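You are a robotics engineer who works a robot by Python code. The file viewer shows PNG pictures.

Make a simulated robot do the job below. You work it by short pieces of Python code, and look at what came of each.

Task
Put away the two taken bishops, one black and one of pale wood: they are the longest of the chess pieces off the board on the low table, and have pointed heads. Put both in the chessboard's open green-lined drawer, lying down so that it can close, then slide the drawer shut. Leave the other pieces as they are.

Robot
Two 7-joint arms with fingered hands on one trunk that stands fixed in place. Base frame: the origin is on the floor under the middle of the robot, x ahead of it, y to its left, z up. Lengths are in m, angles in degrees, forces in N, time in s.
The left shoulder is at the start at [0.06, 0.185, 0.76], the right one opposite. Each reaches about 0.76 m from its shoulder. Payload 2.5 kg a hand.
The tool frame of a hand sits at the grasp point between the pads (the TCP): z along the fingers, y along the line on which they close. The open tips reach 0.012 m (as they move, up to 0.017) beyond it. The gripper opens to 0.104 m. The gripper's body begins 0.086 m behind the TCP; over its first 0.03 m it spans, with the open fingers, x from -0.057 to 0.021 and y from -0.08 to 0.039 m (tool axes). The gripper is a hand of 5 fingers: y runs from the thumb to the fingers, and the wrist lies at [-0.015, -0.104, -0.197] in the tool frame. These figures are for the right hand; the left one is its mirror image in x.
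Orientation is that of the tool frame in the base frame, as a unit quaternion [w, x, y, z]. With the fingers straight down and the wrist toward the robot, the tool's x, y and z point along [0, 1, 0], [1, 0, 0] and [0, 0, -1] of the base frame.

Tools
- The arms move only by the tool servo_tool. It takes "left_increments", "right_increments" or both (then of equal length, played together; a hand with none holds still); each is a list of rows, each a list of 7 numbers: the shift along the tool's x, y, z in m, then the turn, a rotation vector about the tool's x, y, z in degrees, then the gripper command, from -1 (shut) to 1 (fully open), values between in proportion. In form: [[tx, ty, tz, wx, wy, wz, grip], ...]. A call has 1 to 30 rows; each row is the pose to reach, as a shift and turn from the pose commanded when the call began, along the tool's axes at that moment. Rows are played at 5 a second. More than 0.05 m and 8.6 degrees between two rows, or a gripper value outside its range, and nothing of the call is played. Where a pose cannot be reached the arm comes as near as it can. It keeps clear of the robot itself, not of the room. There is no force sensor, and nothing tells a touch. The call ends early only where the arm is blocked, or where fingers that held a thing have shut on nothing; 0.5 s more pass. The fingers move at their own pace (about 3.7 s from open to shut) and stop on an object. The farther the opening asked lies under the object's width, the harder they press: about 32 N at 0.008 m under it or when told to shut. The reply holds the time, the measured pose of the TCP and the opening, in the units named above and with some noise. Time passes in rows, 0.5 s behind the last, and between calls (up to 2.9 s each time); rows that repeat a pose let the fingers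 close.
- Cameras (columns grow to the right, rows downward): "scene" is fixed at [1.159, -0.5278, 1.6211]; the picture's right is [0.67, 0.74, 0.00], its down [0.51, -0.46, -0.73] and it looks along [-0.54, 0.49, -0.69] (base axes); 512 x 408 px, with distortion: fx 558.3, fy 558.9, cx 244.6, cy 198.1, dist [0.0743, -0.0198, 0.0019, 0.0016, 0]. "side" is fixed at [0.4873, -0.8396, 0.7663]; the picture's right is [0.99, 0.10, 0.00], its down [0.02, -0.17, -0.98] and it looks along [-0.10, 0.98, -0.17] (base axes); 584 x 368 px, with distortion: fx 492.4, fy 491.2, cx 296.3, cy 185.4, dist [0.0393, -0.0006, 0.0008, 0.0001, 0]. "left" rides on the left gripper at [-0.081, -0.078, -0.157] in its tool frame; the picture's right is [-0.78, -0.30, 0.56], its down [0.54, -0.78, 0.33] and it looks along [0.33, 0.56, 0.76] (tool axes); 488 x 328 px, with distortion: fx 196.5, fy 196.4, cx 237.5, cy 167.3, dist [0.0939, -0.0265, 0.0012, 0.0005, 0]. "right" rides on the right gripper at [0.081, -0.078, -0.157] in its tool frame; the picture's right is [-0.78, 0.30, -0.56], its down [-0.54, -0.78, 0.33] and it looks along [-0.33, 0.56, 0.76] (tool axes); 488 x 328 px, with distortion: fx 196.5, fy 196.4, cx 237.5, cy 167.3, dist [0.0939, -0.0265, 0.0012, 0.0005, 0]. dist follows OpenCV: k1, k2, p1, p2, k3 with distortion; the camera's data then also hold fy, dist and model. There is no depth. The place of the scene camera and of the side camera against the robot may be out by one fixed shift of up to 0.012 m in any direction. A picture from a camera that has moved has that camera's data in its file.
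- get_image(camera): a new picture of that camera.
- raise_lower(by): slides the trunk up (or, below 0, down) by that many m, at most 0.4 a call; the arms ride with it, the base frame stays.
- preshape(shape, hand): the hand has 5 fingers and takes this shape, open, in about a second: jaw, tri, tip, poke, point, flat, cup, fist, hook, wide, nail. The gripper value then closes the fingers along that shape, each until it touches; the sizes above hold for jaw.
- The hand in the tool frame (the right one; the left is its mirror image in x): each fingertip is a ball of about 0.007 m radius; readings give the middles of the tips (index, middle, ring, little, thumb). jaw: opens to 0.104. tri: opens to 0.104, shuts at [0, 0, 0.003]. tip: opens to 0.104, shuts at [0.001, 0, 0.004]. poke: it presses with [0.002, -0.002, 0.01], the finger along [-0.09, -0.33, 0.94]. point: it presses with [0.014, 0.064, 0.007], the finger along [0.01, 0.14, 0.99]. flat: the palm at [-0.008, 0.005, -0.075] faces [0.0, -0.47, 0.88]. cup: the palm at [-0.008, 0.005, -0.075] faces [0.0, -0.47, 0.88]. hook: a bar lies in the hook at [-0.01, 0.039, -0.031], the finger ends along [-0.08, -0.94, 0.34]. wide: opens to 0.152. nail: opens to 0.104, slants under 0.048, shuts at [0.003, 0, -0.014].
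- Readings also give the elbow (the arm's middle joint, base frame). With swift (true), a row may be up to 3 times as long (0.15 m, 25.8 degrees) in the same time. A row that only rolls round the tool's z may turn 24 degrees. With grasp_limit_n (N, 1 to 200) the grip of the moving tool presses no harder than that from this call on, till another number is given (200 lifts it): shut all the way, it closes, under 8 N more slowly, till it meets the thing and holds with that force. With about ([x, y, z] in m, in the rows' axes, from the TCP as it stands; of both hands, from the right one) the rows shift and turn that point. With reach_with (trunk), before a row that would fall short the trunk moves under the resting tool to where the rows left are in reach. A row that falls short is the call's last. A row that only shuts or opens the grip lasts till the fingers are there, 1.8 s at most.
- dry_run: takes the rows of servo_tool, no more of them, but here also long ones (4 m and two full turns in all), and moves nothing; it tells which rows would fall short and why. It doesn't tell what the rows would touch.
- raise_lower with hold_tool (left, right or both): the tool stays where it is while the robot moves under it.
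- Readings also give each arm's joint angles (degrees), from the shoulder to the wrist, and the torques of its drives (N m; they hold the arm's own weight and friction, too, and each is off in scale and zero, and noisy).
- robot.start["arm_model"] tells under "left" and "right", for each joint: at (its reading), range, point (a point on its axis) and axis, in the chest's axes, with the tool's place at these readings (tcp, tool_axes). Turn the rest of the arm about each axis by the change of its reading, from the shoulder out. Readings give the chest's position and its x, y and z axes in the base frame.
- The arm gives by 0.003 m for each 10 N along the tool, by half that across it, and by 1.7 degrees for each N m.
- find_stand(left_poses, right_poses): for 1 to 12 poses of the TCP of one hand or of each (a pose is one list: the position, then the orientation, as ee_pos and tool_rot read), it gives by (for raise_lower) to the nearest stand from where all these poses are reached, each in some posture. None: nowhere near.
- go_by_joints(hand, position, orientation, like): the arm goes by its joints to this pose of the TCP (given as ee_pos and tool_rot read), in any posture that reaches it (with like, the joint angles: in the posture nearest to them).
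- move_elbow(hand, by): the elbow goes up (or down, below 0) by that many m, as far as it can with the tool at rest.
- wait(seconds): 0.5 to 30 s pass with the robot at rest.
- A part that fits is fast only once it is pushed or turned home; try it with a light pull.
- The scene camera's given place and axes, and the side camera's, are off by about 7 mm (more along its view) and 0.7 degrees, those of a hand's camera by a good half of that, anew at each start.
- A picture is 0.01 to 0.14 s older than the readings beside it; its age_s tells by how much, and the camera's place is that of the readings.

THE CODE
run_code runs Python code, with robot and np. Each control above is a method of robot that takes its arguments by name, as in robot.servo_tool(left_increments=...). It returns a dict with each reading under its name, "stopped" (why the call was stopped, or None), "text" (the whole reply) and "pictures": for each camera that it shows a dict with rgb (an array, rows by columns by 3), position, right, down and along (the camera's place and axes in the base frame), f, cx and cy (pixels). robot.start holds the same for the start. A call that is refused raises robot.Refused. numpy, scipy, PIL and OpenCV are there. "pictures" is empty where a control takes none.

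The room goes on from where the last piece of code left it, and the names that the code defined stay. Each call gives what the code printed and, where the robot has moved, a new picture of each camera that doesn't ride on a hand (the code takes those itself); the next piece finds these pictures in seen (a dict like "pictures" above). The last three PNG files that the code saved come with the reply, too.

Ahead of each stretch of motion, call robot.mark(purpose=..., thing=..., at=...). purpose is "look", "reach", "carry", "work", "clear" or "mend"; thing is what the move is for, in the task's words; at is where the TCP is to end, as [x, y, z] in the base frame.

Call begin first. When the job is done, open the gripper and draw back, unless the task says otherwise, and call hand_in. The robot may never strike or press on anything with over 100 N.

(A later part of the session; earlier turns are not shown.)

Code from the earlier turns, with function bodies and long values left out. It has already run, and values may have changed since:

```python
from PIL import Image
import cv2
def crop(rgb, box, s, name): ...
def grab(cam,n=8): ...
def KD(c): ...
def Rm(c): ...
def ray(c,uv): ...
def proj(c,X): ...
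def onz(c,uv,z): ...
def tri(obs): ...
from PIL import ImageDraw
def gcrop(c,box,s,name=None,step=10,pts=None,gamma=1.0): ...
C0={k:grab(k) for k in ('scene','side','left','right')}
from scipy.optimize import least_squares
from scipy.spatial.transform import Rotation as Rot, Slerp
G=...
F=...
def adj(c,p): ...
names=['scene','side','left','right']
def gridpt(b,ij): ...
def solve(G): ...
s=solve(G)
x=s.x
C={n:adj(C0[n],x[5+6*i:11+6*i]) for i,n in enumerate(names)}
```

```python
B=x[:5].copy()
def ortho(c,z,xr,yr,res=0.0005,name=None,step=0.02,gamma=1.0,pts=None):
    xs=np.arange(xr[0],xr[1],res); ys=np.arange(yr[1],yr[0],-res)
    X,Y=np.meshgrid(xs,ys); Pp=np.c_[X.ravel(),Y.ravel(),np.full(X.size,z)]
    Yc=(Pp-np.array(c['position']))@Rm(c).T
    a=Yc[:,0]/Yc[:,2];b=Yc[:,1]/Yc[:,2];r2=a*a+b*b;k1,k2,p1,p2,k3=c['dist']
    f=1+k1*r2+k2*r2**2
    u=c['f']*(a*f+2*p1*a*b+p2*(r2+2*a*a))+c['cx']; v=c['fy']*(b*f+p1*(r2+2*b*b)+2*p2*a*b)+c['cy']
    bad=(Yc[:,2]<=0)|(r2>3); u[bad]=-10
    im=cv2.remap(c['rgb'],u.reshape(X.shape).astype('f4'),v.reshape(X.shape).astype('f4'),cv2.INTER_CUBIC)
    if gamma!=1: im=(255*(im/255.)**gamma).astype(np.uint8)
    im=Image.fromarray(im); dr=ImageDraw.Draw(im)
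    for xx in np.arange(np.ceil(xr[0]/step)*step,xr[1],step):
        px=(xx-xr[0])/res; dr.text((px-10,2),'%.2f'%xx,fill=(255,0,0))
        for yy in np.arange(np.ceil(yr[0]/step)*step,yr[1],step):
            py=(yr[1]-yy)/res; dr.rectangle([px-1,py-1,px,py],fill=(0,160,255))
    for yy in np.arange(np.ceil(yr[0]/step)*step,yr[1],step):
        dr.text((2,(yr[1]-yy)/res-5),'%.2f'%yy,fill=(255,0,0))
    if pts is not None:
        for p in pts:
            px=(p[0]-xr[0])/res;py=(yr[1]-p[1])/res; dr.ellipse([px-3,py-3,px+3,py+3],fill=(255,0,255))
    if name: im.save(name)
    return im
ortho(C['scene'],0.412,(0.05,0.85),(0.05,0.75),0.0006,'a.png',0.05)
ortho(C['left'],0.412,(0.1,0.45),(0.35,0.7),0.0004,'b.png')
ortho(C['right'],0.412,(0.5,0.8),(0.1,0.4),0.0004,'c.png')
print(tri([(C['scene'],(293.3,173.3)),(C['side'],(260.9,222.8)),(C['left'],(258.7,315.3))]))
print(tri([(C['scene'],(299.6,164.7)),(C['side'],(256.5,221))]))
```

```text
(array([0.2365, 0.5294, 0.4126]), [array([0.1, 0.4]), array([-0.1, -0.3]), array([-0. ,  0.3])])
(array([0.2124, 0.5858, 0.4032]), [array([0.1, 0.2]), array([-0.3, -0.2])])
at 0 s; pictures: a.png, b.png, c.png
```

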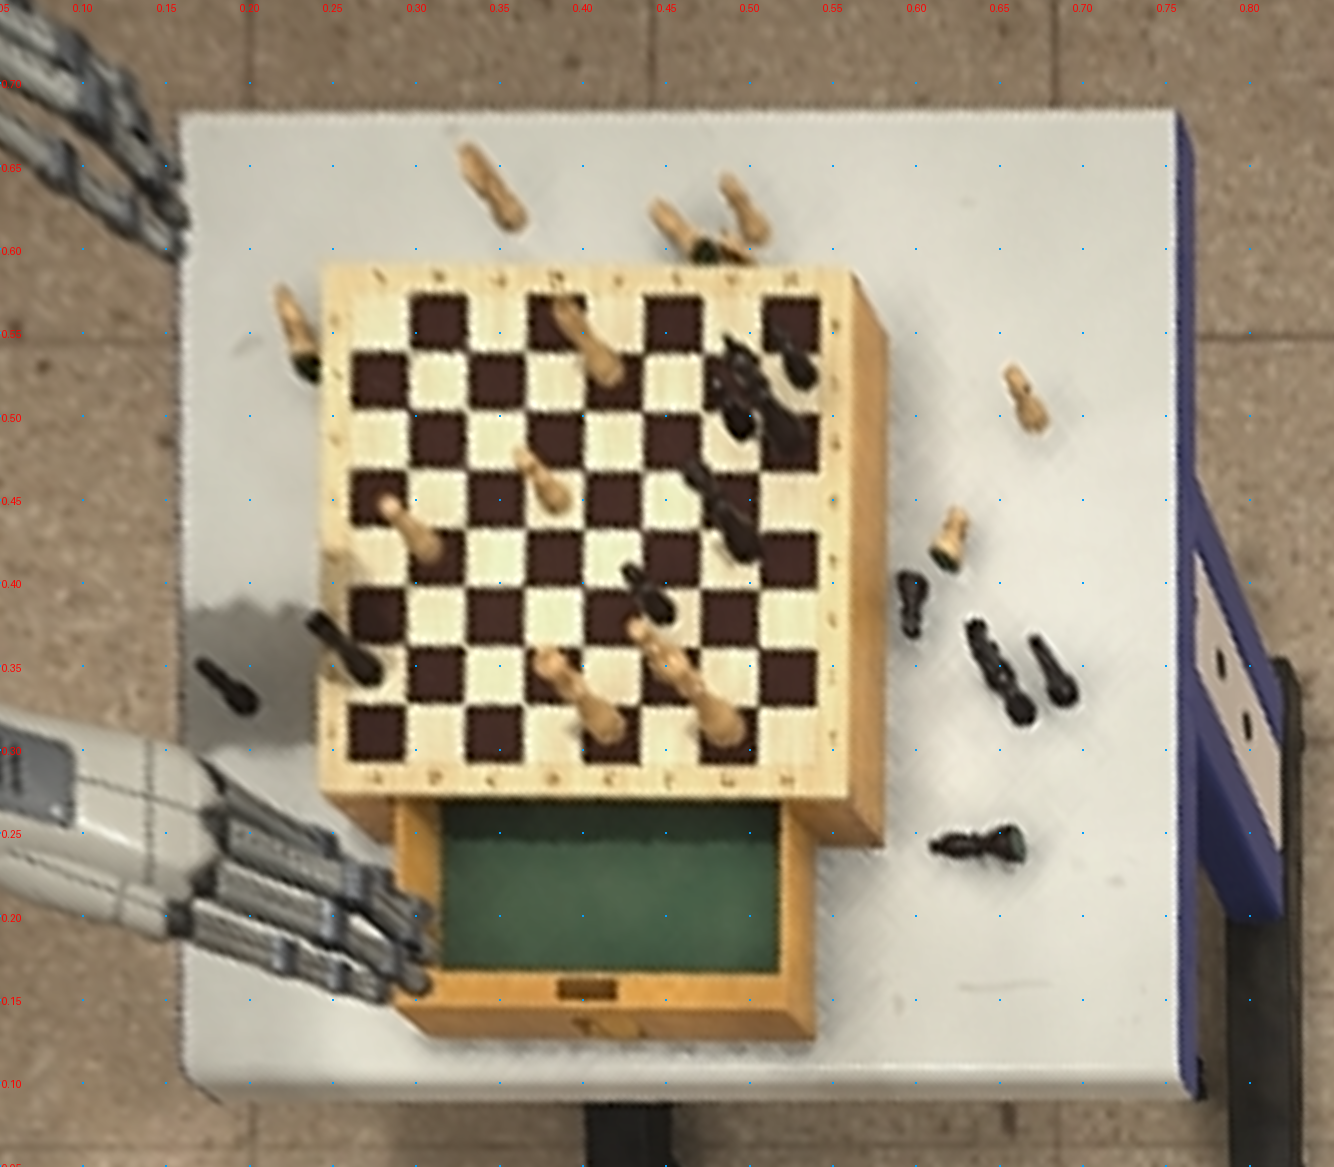

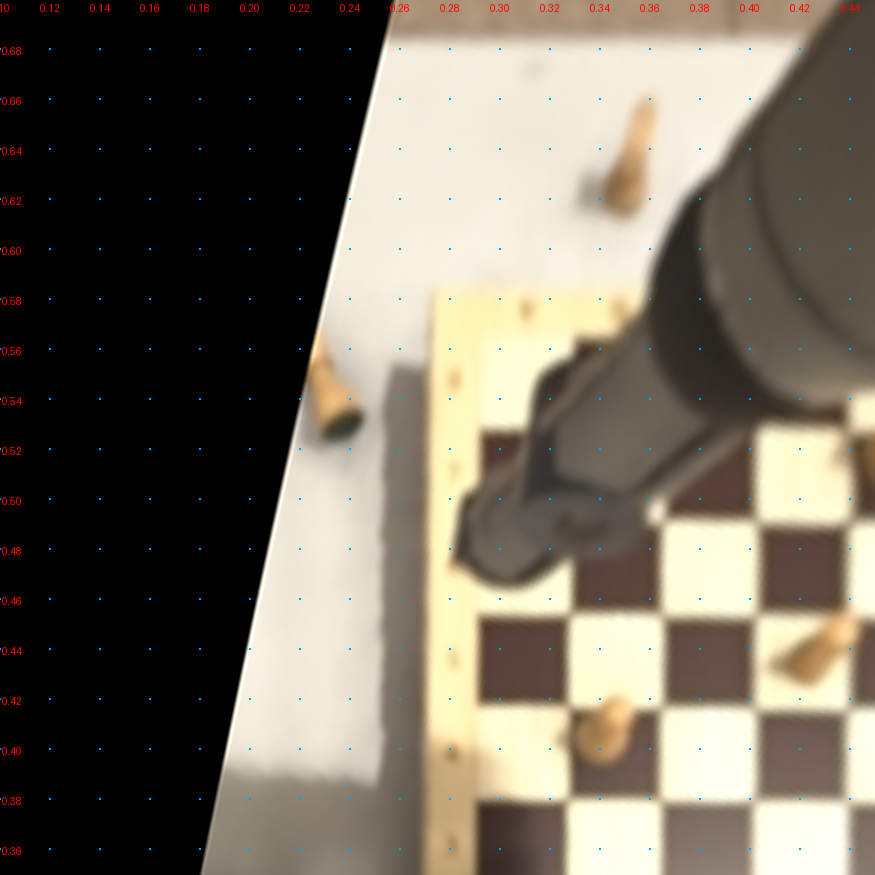

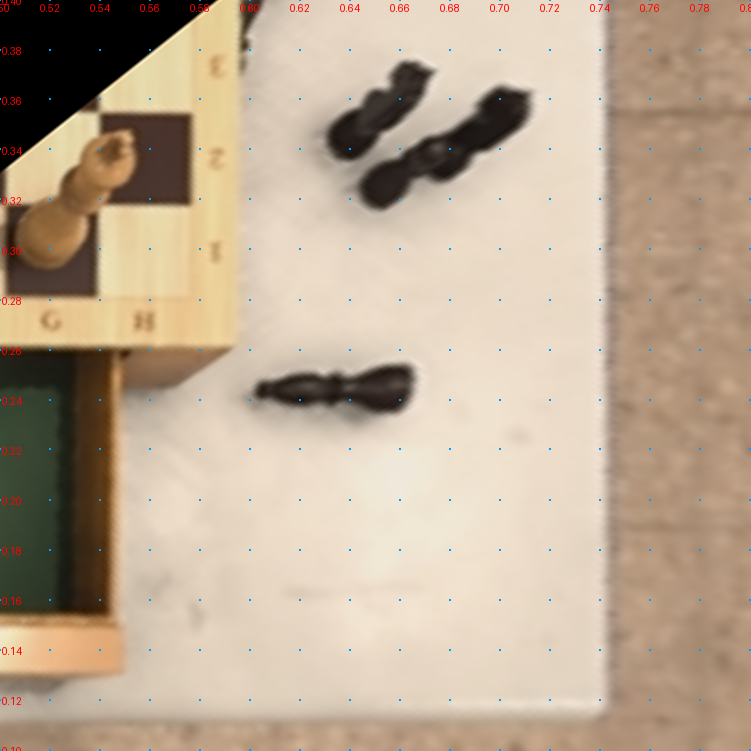

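```python
AM=robot.start['arm_model']
def fk(hand,q,chest):
    m=AM[hand]; R=np.eye(3); t=np.zeros(3); pts=[]
    for i in range(7):
        a=np.array(m['axis'][i]);a=a/np.linalg.norm(a);p=np.array(m['point'][i])
        pts.append(R@p+t+chest)
        Ri=Rot.from_rotvec(a*np.radians(q[i]-m['at'][i])).as_matrix()
        t=t+R@(p-Ri@p); R=R@Ri
    return R@np.array(m['tcp'])+t+chest, R@np.array(m['tool_axes']).T, np.array(pts)
R0=np.array([[0,1,0],[1,0,0],[0,0,-1.]]).T
def ori(yaw,ty=0,tx=0):
    return Rot.from_euler('z',yaw,degrees=True).as_matrix()@R0@Rot.from_euler('x',tx,degrees=True).as_matrix()@Rot.from_euler('y',ty,degrees=True).as_matrix()
def quat(R): q=Rot.from_matrix(R).as_quat(); return [q[3],q[0],q[1],q[2]]
def q2R(q): return Rot.from_quat([q[1],q[2],q[3],q[0]]).as_matrix()
def ik(hand,p,R,chest,q0,w=1e-4):
    lo,hi=np.array(AM[hand]['range']).T
    def f(q):
        pp,RR,_=fk(hand,q,chest); return np.r_[pp-p,0.2*Rot.from_matrix(RR@R.T).as_rotvec(),w*np.radians(q-q0)]
    s=least_squares(f,np.clip(q0,lo+1,hi-1),bounds=(lo,hi)); return s.x,np.linalg.norm(s.fun[:6])
qL=np.array(robot.start['left_joint angles'])
print(ori(90,-20))
for cz in (0.76,0.68,0.61):
    ch=np.array([0,0,cz]); print('chest',cz)
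    for nm,p,R in [('pale',[.23,.545,.414],ori(22)),('dr0',[.40,.2,.425],ori(0)),('dr45',[.40,.2,.425],ori(45)),('dr-60',[.40,.2,.425],ori(-60)),('dr90',[.40,.2,.425],ori(90)),
        ('bl90,15',[.646,.244,.414],ori(90,-15)),('bl90,20',[.646,.244,.414],ori(90,-20)),('bl80,15',[.646,.244,.414],ori(80,-15)),('bl70,10',[.646,.244,.414],ori(70,-10)),('bl-80,25',[.646,.244,.414],ori(-80,25)),('bl-90,35',[.646,.244,.414],ori(-90,35))]:
        q,e=ik('left',np.array(p),R,ch,qL,1e-3); print(nm,q.round(0),round(e,4),fk('left',q,ch)[2][3].round(3))
for y,t in [(90,-15),(90,-20),(80,-15),(70,-10),(-80,25),(-90,35)]:
    print(y,t,robot.find_stand(left_poses=[[.646,.244,.414]+quat(ori(y,t))])['text'])
gcrop(C0['side'],(220,10,390,160),7,'a.png')
gcrop(C0['scene'],(225,35,325,165),8,'b.png')
```

```text
[[-0.9397  0.      0.342 ]
 [ 0.      1.     -0.    ]
 [-0.342   0.     -0.9397]]
chest 0.76
pale [-44.  36.  57. 100.  63. -59. -15.] 0.0 [-0.076  0.357  0.601]
dr0 [  0.  34. -13. 126.  18. -81.  29.] 0.0 [0.08  0.332 0.534]
dr45 [  11.   23.  -28.  121.  -10. -109.   69.] 0.0 [0.127 0.282 0.516]
dr-60 [ 10.  39.  -6. 106.  67. -81. -42.] 0.0 [0.115 0.353 0.555]
dr90 [  67.   36.  -91.  102.   55. -115.  156.] 0.0001 [0.273 0.326 0.671]
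bl90,15 [ 69.  -2. -31.   9. -13. -70. 114.] 0.0107 [0.317 0.164 0.679]
bl90,20 [ 67.  -2. -30.  10. -15. -69. 118.] 0.0012 [0.315 0.164 0.672]
bl80,15 [ 63.   1. -26.  20. -16. -70. 103.] 0.0002 [0.31  0.18  0.656]
bl70,10 [ 63.   2. -24.  22. -14. -69.  89.] 0.0001 [0.309 0.187 0.654]
bl-80,25 [-66. 147.  15.  77.  44.  20.  25.] 0.0961 [0.277 0.328 0.836]
bl-90,35 [-66. 147.  13.  78.  53.  24.   4.] 0.0961 [0.277 0.328 0.835]
chest 0.68
pale [-42.  39.  69. 107.  65. -75. -11.] 0.0 [-0.068  0.369  0.528]
dr0 [-66. 114.  48. 134.  43. -59.  83.] 0.0 [0.176 0.427 0.717]
dr45 [-66. 138.  48. 129.  59. -84. 135.] 0.0 [0.258 0.354 0.754]
dr-60 [-66. 109.  49. 113. 111. -37. -34.] 0.0 [0.157 0.436 0.709]
dr90 [-66. 147.  50. 113.  88. -91. 163.] 0.0161 [0.28  0.319 0.764]
bl90,15 [ 72.  -0. -27.  21. -14. -85. 106.] 0.0002 [0.322 0.175 0.614]
bl90,20 [ 63.   3. -25.  38. -17. -89. 107.] 0.0001 [0.309 0.19  0.575]
bl80,15 [ 63.   4. -24.  41. -14. -87.  94.] 0.0001 [0.308 0.198 0.572]
bl70,10 [ 63.   6. -23.  41. -12. -85.  82.] 0.0001 [0.309 0.203 0.574]
bl-80,25 [-66. 147.  21.  68.  21.  29.  48.] 0.0512 [0.278 0.326 0.757]
bl-90,35 [-66. 147.  17.  68.  35.  32.  23.] 0.0488 [0.278 0.327 0.756]
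chest 0.61
pale [-39.  45.  79. 109.  68. -89.  -8.] 0.0 [-0.048  0.389  0.469]
dr0 [-57. 110.  57. 136.  61. -66.  72.] 0.0 [0.157 0.433 0.659]
dr45 [-63. 131.  63. 130.  69. -95. 124.] 0.0 [0.235 0.376 0.688]
dr-60 [-62. 106.  60. 114. 113. -51. -29.] 0.0 [0.143 0.44  0.644]
dr90 [ -64.  147.   61.  110.   93. -105.  159.] 0.0 [0.276 0.318 0.705]
bl90,15 [-66. 147.  50.  78.  77. -69. 138.] 0.0707 [0.28  0.319 0.694]
bl90,20 [ 69.   4. -25.  44. -15. -98. 102.] 0.0001 [0.318 0.195 0.529]
bl80,15 [-66. 147.  49.  78.  75. -65. 132.] 0.0575 [0.28  0.319 0.693]
bl70,10 [-66. 147.  49.  76.  76. -63. 119.] 0.054 [0.28  0.319 0.693]
bl-80,25 [ -66.  145.   37.   60.  164.  -38. -101.] 0.0337 [0.274 0.331 0.688]
bl-90,35 [-66. 147.  24.  57.  18.  43.  41.] 0.0204 [0.278 0.325 0.687]
90 -15 by: None
90 -20 by: None
80 -15 by: None
70 -10 by: None
-80 25 by: None
-90 35 by: None
at 0 s; pictures: scene, side, a.png, b.png
```

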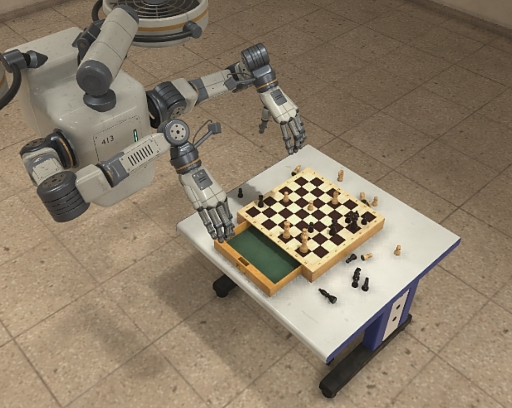

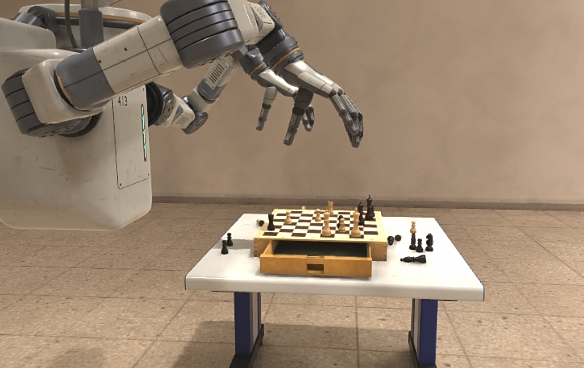

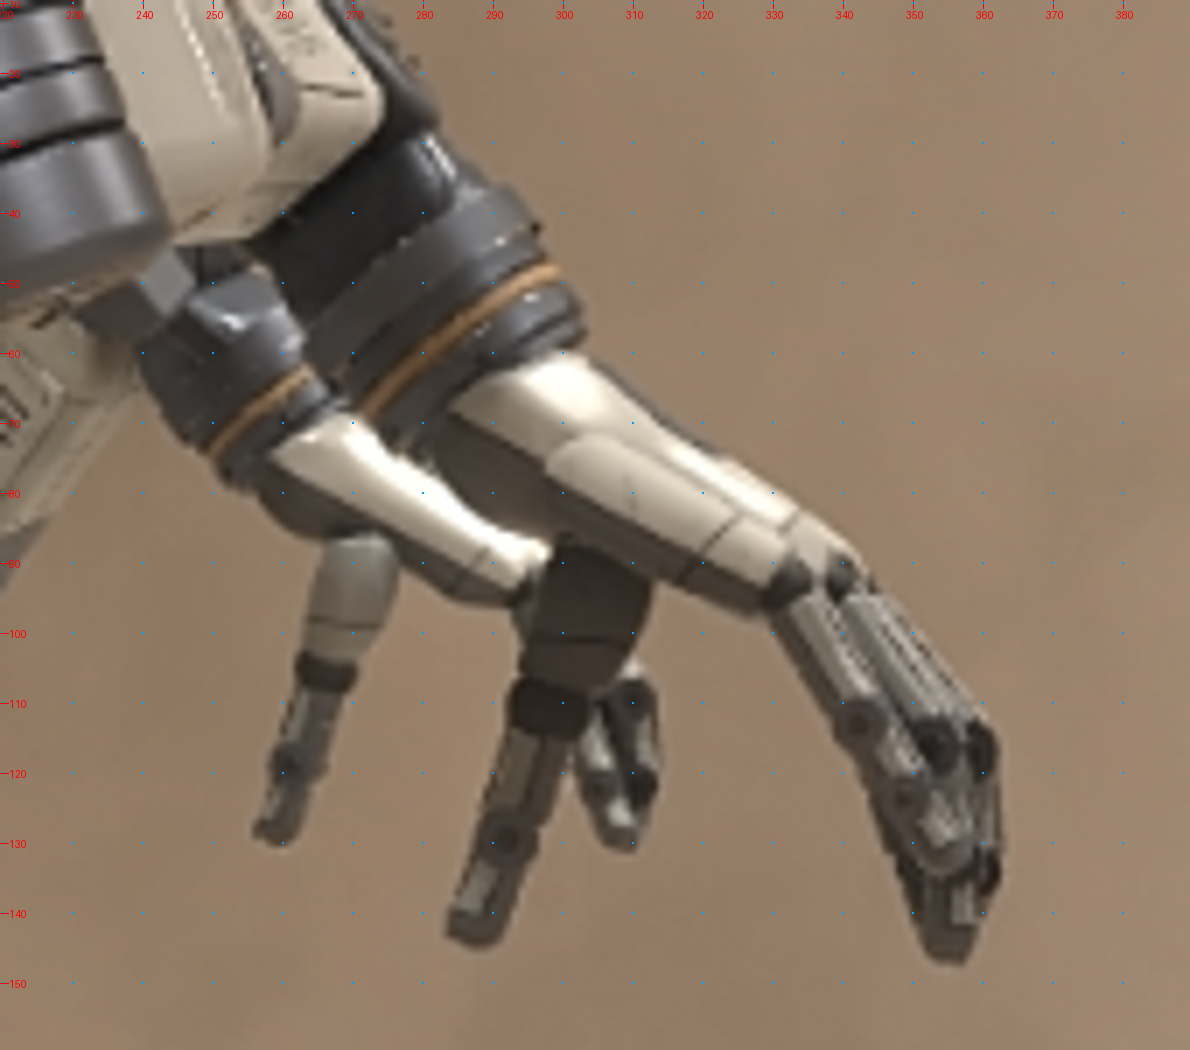

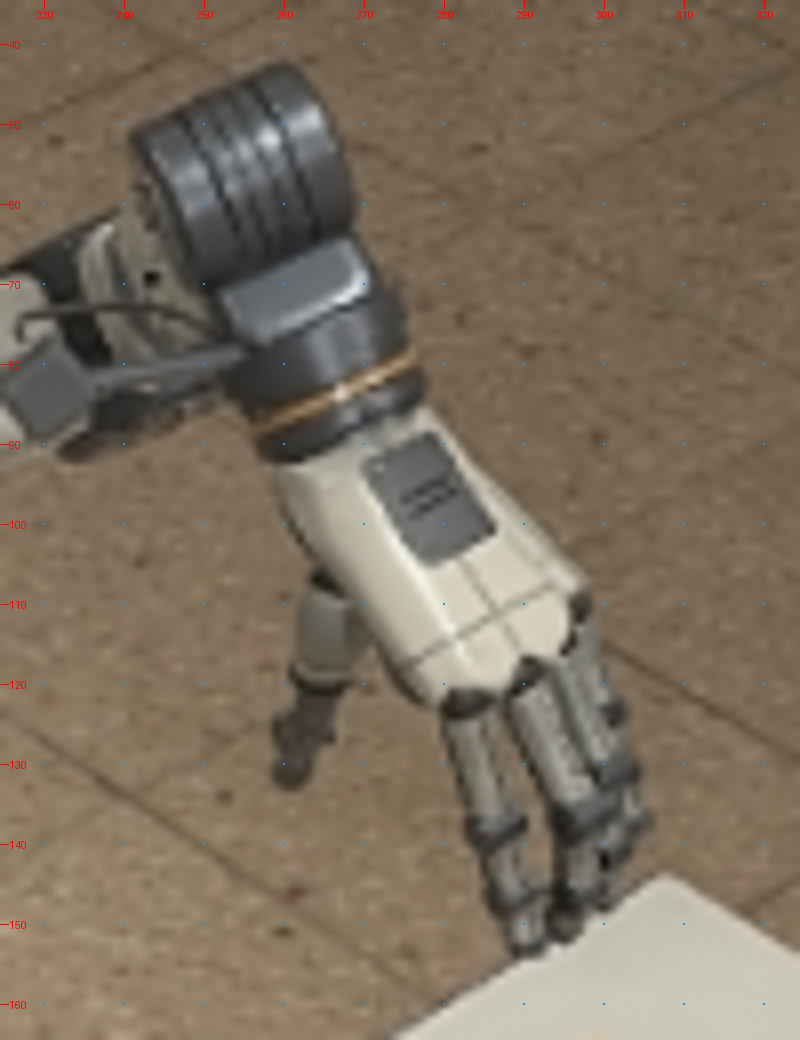

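```python
import time
t0=time.time()
r=robot.find_stand(left_poses=[[.23,.545,.414]+quat(ori(22))]); print({k:v for k,v in r.items() if k!='pictures'})
for y in (90,75,60,45,30,0):
    print(y,[(t,robot.find_stand(left_poses=[[.646,.244,.414]+quat(ori(y,t))])['text']) for t in (0,-10,-20,-30,-40,-50)], time.time()-t0)
for y in (-90,-75,-60,-45,-30):
    print(y,[(t,robot.find_stand(left_poses=[[.646,.244,.414]+quat(ori(y,t))])['text']) for t in (0,10,20,30,40,50)], time.time()-t0)
```

```text
{'stopped': None, 'text': 'by: 0.0', 'by': 0.0}
90 [(0, 'by: None'), (-10, 'by: None'), (-20, 'by: None'), (-30, 'by: -0.1'), (-40, 'by: -0.1'), (-50, 'by: -0.1')] 0.8297157287597656
75 [(0, 'by: None'), (-10, 'by: None'), (-20, 'by: -0.1'), (-30, 'by: -0.1'), (-40, 'by: -0.1'), (-50, 'by: -0.1')] 1.543712854385376
60 [(0, 'by: None'), (-10, 'by: -0.1'), (-20, 'by: -0.1'), (-30, 'by: -0.1'), (-40, 'by: -0.1'), (-50, 'by: -0.1')] 2.282538414001465
45 [(0, 'by: -0.1'), (-10, 'by: -0.1'), (-20, 'by: -0.1'), (-30, 'by: -0.1'), (-40, 'by: -0.1'), (-50, 'by: -0.1')] 3.0346107482910156
30 [(0, 'by: -0.1'), (-10, 'by: -0.1'), (-20, 'by: -0.1'), (-30, 'by: -0.1'), (-40, 'by: -0.1'), (-50, 'by: -0.1')] 3.770685911178589
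0 [(0, 'by: -0.1'), (-10, 'by: -0.1'), (-20, 'by: None'), (-30, 'by: None'), (-40, 'by: None'), (-50, 'by: None')] 4.4887964725494385
-90 [(0, 'by: None'), (10, 'by: None'), (20, 'by: None'), (30, 'by: None'), (40, 'by: None'), (50, 'by: -0.1')] 5.2035088539123535
-75 [(0, 'by: None'), (10, 'by: None'), (20, 'by: None'), (30, 'by: -0.1'), (40, 'by: -0.1'), (50, 'by: -0.1')] 5.9234137535095215
-60 [(0, 'by: None'), (10, 'by: None'), (20, 'by: None'), (30, 'by: -0.1'), (40, 'by: -0.1'), (50, 'by: -0.1')] 6.64889669418335
-45 [(0, 'by: None'), (10, 'by: None'), (20, 'by: -0.1'), (30, 'by: -0.1'), (40, 'by: -0.1'), (50, 'by: -0.1')] 7.35801887512207
-30 [(0, 'by: None'), (10, 'by: -0.1'), (20, 'by: -0.1'), (30, 'by: -0.1'), (40, 'by: -0.1'), (50, 'by: -0.1')] 8.06473684310913
at 0 s; pictures: scene, side
```

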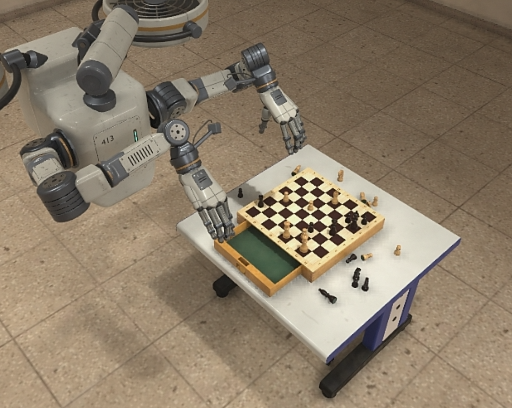

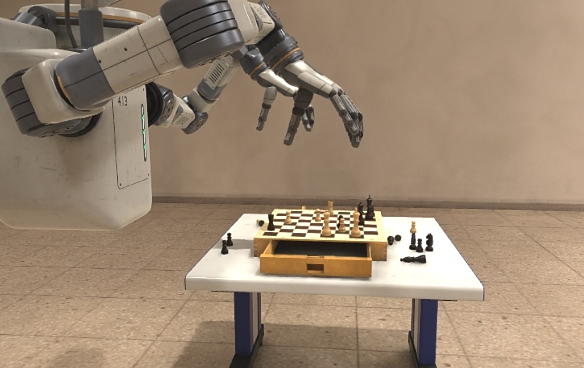

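```python
CMD={h:(np.array(robot.start[h+'_ee_pos']),q2R(robot.start[h+'_tool_rot'])) for h in ('left','right')}
def rows_for(hand,poses):
    p0,Rr=CMD[hand]
    return [[*map(float,Rr.T@(np.array(p)-p0)),*map(float,np.degrees(Rot.from_matrix(Rr.T@R).as_rotvec())),float(g)] for p,R,g in poses]
for y,t in [(90,-20),(90,-30),(80,-20),(75,-15),(60,-10),(45,0)]:
    r=robot.dry_run(left_increments=rows_for('left',[([.45,.3,.6],ori(20),1),([.646,.244,.5],ori(y,t),1),([.646,.244,.414],ori(y,t),1)]),
      right_increments=rows_for('right',[([.42,-.15,.69],ori(0),1)]*3))
    print(y,t,r['text'])
print({k:v for k,v in r.items() if k!='pictures'})
for y in (90,85,80,75,70,65,60,55,50):
    for t in range(0,-40,-2):
        if robot.find_stand(left_poses=[[.646,.244,.414]+quat(ori(y,t))])['by'] is not None:
            print(y,t,ik('left',np.array([.646,.244,.414]),ori(y,t),np.array([0,0,.66]),np.array([63,4,-24,41,-14,-87,94.]))[0].round()); break
```

```text
90 -20 every row is in reach
left fingertips at the last pose, as now bent (base frame): [[0.651, 0.303, 0.413], [0.635, 0.304, 0.406], [0.618, 0.305, 0.404], [0.597, 0.302, 0.417], [0.645, 0.186, 0.412]]
right fingertips at the last pose, as now bent (base frame): [[0.478, -0.145, 0.687], [0.479, -0.162, 0.686], [0.479, -0.179, 0.69], [0.478, -0.194, 0.709], [0.361, -0.151, 0.688]]
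90 -30 every row is in reach
left fingertips at the last pose, as now bent (base frame): [[0.651, 0.303, 0.414], [0.637, 0.304, 0.405], [0.62, 0.305, 0.4], [0.598, 0.302, 0.409], [0.645, 0.186, 0.412]]
right fingertips at the last pose, as now bent (base frame): [[0.478, -0.145, 0.687], [0.479, -0.162, 0.686], [0.479, -0.179, 0.69], [0.478, -0.194, 0.709], [0.361, -0.151, 0.688]]
80 -20 every row is in reach
left fingertips at the last pose, as now bent (base frame): [[0.661, 0.301, 0.413], [0.646, 0.305, 0.406], [0.629, 0.309, 0.404], [0.608, 0.309, 0.417], [0.635, 0.187, 0.412]]
right fingertips at the last pose, as now bent (base frame): [[0.478, -0.145, 0.687], [0.479, -0.162, 0.686], [0.479, -0.179, 0.69], [0.478, -0.194, 0.709], [0.361, -0.151, 0.688]]
75 -15 every row is in reach
left fingertips at the last pose, as now bent (base frame): [[0.666, 0.299, 0.412], [0.65, 0.304, 0.407], [0.634, 0.31, 0.407], [0.614, 0.312, 0.421], [0.629, 0.188, 0.412]]
right fingertips at the last pose, as now bent (base frame): [[0.478, -0.145, 0.687], [0.479, -0.162, 0.686], [0.479, -0.179, 0.69], [0.478, -0.194, 0.709], [0.361, -0.151, 0.688]]
60 -10 every row is in reach
left fingertips at the last pose, as now bent (base frame): [[0.679, 0.292, 0.412], [0.665, 0.301, 0.408], [0.65, 0.311, 0.409], [0.633, 0.317, 0.425], [0.615, 0.194, 0.412]]
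right fingertips at the last pose, as now bent (base frame): [[0.478, -0.145, 0.687], [0.479, -0.162, 0.686], [0.479, -0.179, 0.69], [0.478, -0.194, 0.709], [0.361, -0.151, 0.688]]
45 0 every row is in reach
left fingertips at the last pose, as now bent (base frame): [[0.689, 0.282, 0.411], [0.678, 0.294, 0.41], [0.667, 0.307, 0.414], [0.654, 0.316, 0.433], [0.602, 0.203, 0.412]]
right fingertips at the last pose, as now bent (base frame): [[0.478, -0.145, 0.687], [0.479, -0.162, 0.686], [0.479, -0.179, 0.69], [0.478, -0.194, 0.709], [0.361, -0.151, 0.688]]
{'stopped': None, 'text': 'every row is in reach\nleft fingertips at the last pose, as now bent (base frame): [[0.689, 0.282, 0.411], [0.678, 0.294, 0.41], [0.667, 0.307, 0.414], [0.654, 0.316, 0.433], [0.602, 0.203, 0.412]]\nright fingertips at the last pose, as now bent (base frame): [[0.478, -0.145, 0.687], [0.479, -0.162, 0.686], [0.479, -0.179, 0.69], [0.478, -0.194, 0.709], [0.361, -0.151, 0.688]]', 'every row is in reach': '', 'left fingertips at the last pose, as now bent (base frame)': [[0.689, 0.282, 0.411], [0.678, 0.294, 0.41], [0.667, 0.307, 0.414], [0.654, 0.316, 0.433], [0.602, 0.203, 0.412]], 'right fingertips at the last pose, as now bent (base frame)': [[0.478, -0.145, 0.687], [0.479, -0.162, 0.686], [0.479, -0.179, 0.69], [0.478, -0.194, 0.709], [0.361, -0.151, 0.688]]}
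90 -24 [ 60.   4. -23.  49. -19. -92. 107.]
85 -20 [ 61.   5. -23.  47. -16. -91. 100.]
80 -16 [ 63.   5. -23.  45. -14. -90.  93.]
75 -14 [ 63.   6. -24.  46. -12. -89.  88.]
70 -12 [ 62.   7. -24.  47. -10. -88.  82.]
65 -10 [ 62.   8. -24.  48.  -8. -87.  76.]
60 -8 [ 63.   9. -25.  48.  -6. -86.  71.]
55 -6 [ 63.  10. -25.  48.  -4. -85.  66.]
50 -2 [ 65.   9. -26.  45.  -3. -84.  60.]
at 0 s; pictures: scene, side
```

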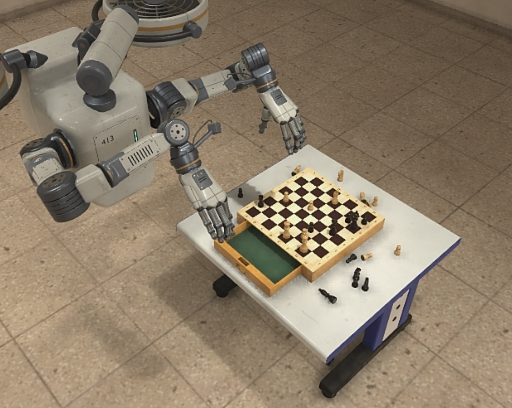

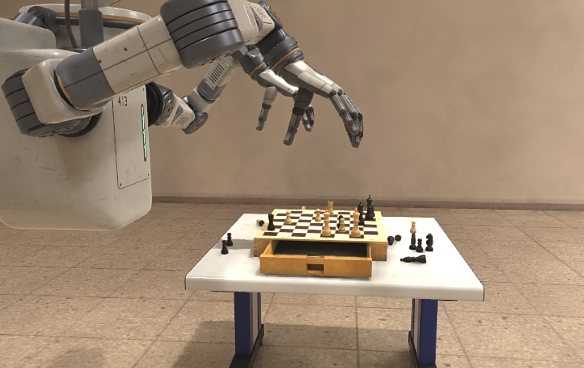

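```python
def show(r,hands=('left',)):
    print('t',r['time'],'stopped',r['stopped'],'chest',r['chest position'])
    for h in hands:
        print(h,r[h+'_ee_pos'],r[h+'_tool_rot'],'gap',r[h+'_finger_gap'],'q',r[h+'_joint angles'],'elbow',r[h+'_elbow']); print('  tips',r[h+'_fingertips'],'tau',r[h+'_joint torques'])
robot.mark(purpose='reach',thing='pale bishop',at=[0.23,0.545,0.414])
r=robot.raise_lower(by=-0.1); show(r,('left','right'))
r=robot.preshape(shape='tip',hand='left'); show(r,('left','right'))
ADJ={n:x[5+6*i:11+6*i].copy() for i,n in enumerate(names)}
C1={k:grab(k) for k in names}
gcrop(C1['side'],(220,70,340,195),8,'a.png')
gcrop(C1['scene'],(225,70,325,195),8,'b.png')
gcrop(C1['left'],(0,0,488,328),3,'c.png',step=20)
```

```text
t 1.8 stopped None chest [0.0006, 0.0001, 0.6616]
left [0.3286, 0.3383, 0.5997] [0.002, 0.708, 0.707, 0.0] gap 0.1035 q [-22.1, 78.7, 64.9, 127.2, 88.6, -97.7, 27.0] elbow [0.0547, 0.4536, 0.6253]
  tips [[-0.0063, 0.0578, 0.0028], [0.0119, 0.0598, 0.0039], [0.0272, 0.0596, 0.0001], [0.0431, 0.0575, -0.0186], [0.0, -0.0587, 0.0024]] tau [4.1, 5.01, 2.8, -1.12, -0.35, 0.85, -0.02]
right [0.4362, 0.0263, 0.5939] [-0.001, 0.708, 0.706, 0.001] gap 0.1037 q [108.9, 17.2, -83.2, 103.6, -106.5, 95.2, -95.3] elbow [0.3082, -0.2446, 0.7485]
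  tips [[0.0061, 0.0579, 0.0029], [-0.0108, 0.0591, 0.0035], [-0.0279, 0.0594, 0.0004], [-0.0432, 0.0576, -0.019], [-0.0002, -0.0598, 0.002]] tau [8.07, 1.75, 4.16, -0.87, -0.69, -0.19, -0.03]
t 2.7 stopped None chest [0.0006, 0.0001, 0.6616]
left [0.3285, 0.3382, 0.5993] [0.002, 0.708, 0.707, 0.0] gap 0.0978 q [-22.2, 78.6, 64.9, 127.2, 88.6, -97.7, 27.0] elbow [0.0546, 0.4508, 0.6287]
  tips [[0.0004, 0.0582, 0.002], [0.0086, -0.0044, -0.0451], [0.0251, -0.0059, -0.0522], [0.0362, -0.0091, -0.0559], [0.0, -0.0587, 0.0024]] tau [4.74, 5.31, 2.96, -1.32, -0.28, 0.78, 0.01]
right [0.4362, 0.0262, 0.5934] [0.0, 0.708, 0.706, 0.0] gap 0.1037 q [108.9, 17.2, -83.2, 103.7, -106.5, 95.2, -95.2] elbow [0.3082, -0.2446, 0.7485]
  tips [[0.0061, 0.0579, 0.0029], [-0.0108, 0.0591, 0.0035], [-0.0279, 0.0594, 0.0004], [-0.0432, 0.0576, -0.019], [-0.0002, -0.0598, 0.002]] tau [8.57, 1.81, 4.46, -1.24, -0.62, -0.09, -0.07]
at 3 s; pictures: scene, side, a.png, b.png, c.png
```

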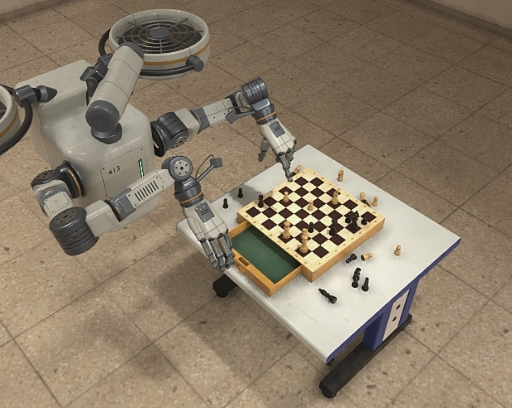

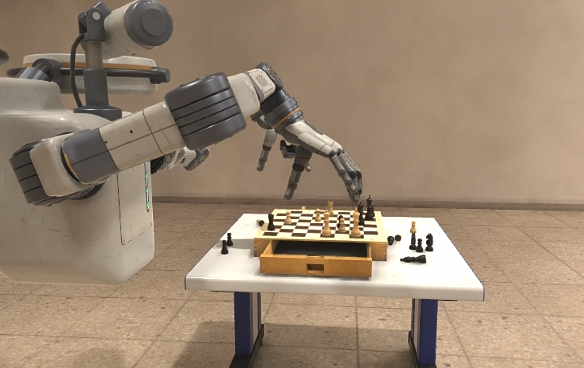

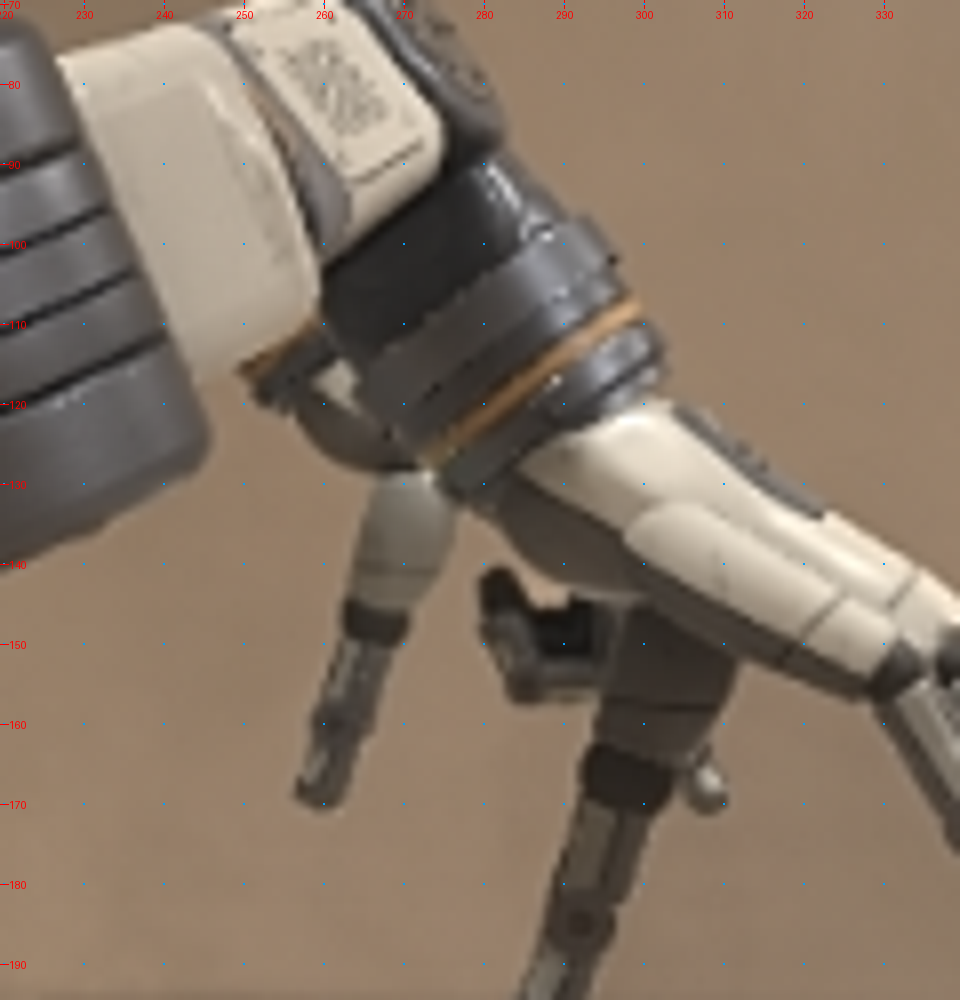

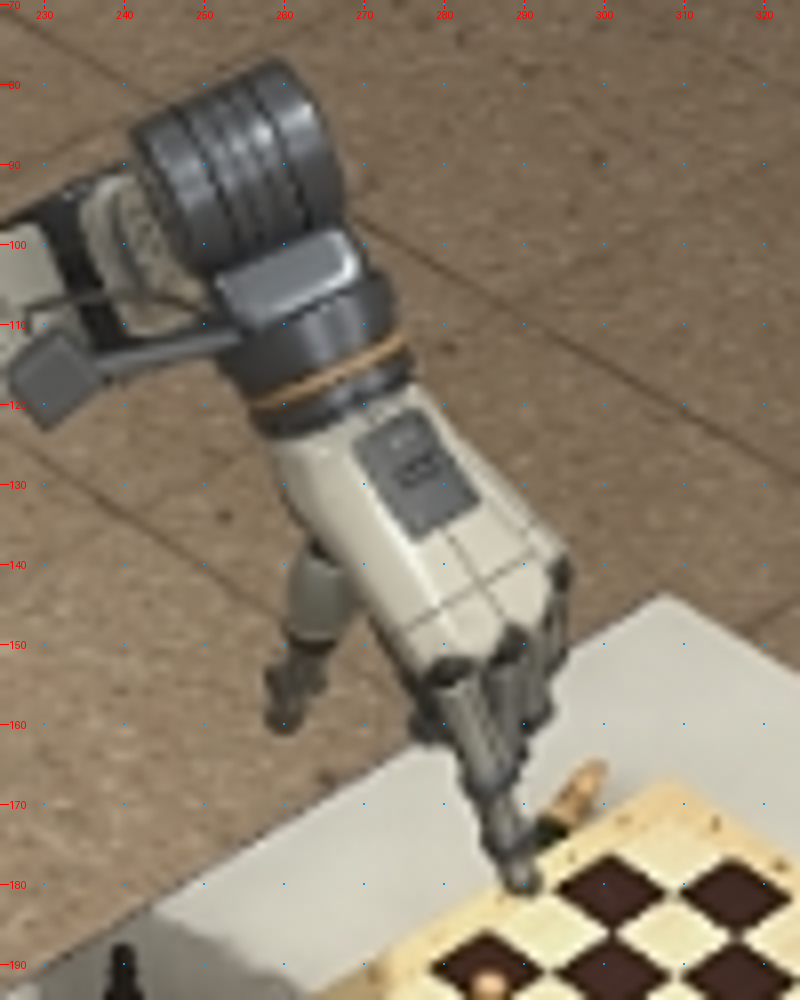

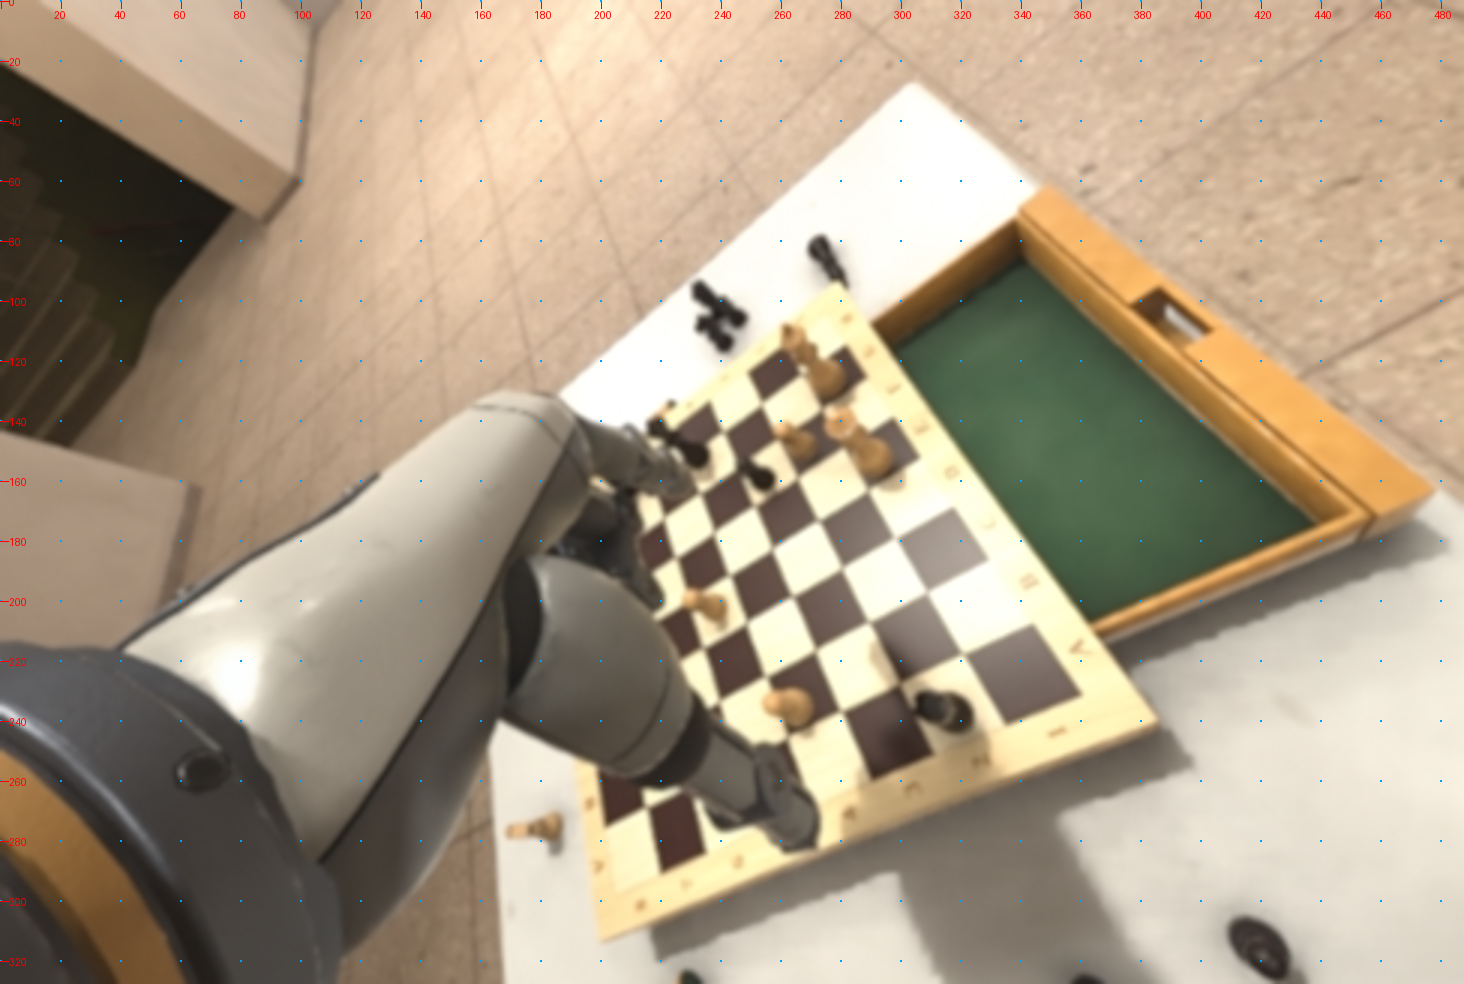

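```python
def sync(r):
    for h in ('left','right'): CMD[h]=(np.array(r[h+'_ee_pos']),q2R(r[h+'_tool_rot']))
sync(r)
GR={'left':1.0,'right':1.0}
from scipy.interpolate import BSpline
def path(hand,ctrl,R1,n,g=None,rs=(0,1),start=None):
    """smooth spline through control polygon (from the present pose), eased in time; turn between fractions rs"""
    p0,Ra=start or CMD[hand]; pts=np.array([p0]+[np.array(c,float) for c in ctrl]); k=min(2,len(pts)-1)
    kn=np.r_[[0]*k,np.linspace(0,1,len(pts)-k+1),[1]*k]; sp=BSpline(kn,pts,k)
    uu=np.linspace(0,1,500); pp=sp(uu); sl=np.r_[0,np.cumsum(np.linalg.norm(np.diff(pp,axis=0),axis=1))]+uu*1e-9; sl/=sl[-1]
    rv=Rot.from_matrix(Ra.T@R1).as_rotvec(); out=[]
    for i in range(1,n+1):
        t=i/n; s=t*t*(3-2*t); f=np.clip((t-rs[0])/(rs[1]-rs[0]),0,1); f=f*f*(3-2*f)
        out.append((sp(np.interp(s,sl,uu)),Ra@Rot.from_rotvec(rv*f).as_matrix(),GR[hand] if g is None else g))
    return out
def play(left=None,right=None,dry=False,**kw):
    a={}
    if left: a['left_increments']=rows_for('left',left)
    if right: a['right_increments']=rows_for('right',right)
    if dry:
        r=robot.dry_run(**a); print(r['text']); return r
    r=robot.servo_tool(**a,**kw)
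    for h,ps in (('left',left),('right',right)):
        if ps:
            e=np.array(r[h+'_ee_pos'])-ps[-1][0]; er=np.degrees(Rot.from_matrix(q2R(r[h+'_tool_rot'])@ps[-1][1].T).as_rotvec())
            print(h,'err',e,er); GR[h]=ps[-1][2]
            CMD[h]=(np.array(ps[-1][0]),ps[-1][1])
    if r['stopped']: print(r['text']); sync(r)
    show(r,[h for h,ps in (('left',left),('right',right)) if ps]); return r
def gp(w): return 2*w/0.104-1
pl=path('left',[[0.25,0.50,0.58],[0.228,0.545,0.475]],ori(25),13,gp(0.032))
d=play(pl,dry=True)
if d['text'].startswith('every row'):
    r=play(pl)
    C2={k:grab(k) for k in ('scene','side','left')}
    gcrop(C2['side'],(215,130,315,235),10,'a.png')
    gcrop(C2['left'],(0,0,488,328),3,'b.png',step=20)
    gcrop(C2['left'],(200,150,330,280),8,'c.png')
```

```text
every row is in reach
left fingertips at the last pose, as now bent (base frame): [[0.281, 0.57, 0.473], [0.221, 0.552, 0.523], [0.212, 0.565, 0.531], [0.206, 0.575, 0.538], [0.174, 0.521, 0.474]]
left err [0.0011 0.0004 0.0008] [-0.0702  0.3165 -0.2501]
t 8.2 stopped None chest [-0.0003, -0.0013, 0.6598]
left [0.2291, 0.5454, 0.4758] [-0.002, 0.539, 0.842, -0.002] gap 0.0299 q [-37.5, 46.0, 80.2, 109.6, 66.0, -91.6, -4.9] elbow [-0.0416, 0.3923, 0.5198]
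  tips [[0.0001, 0.0238, 0.0042], [0.0088, -0.0035, -0.0467], [0.0247, -0.0065, -0.0554], [0.036, -0.0072, -0.0624], [0.0003, -0.0239, 0.0035]] tau [0.86, 5.61, 3.38, 0.58, 0.0, 0.85, 0.0]
at 8 s; pictures: scene, side, a.png, b.png, c.png
```

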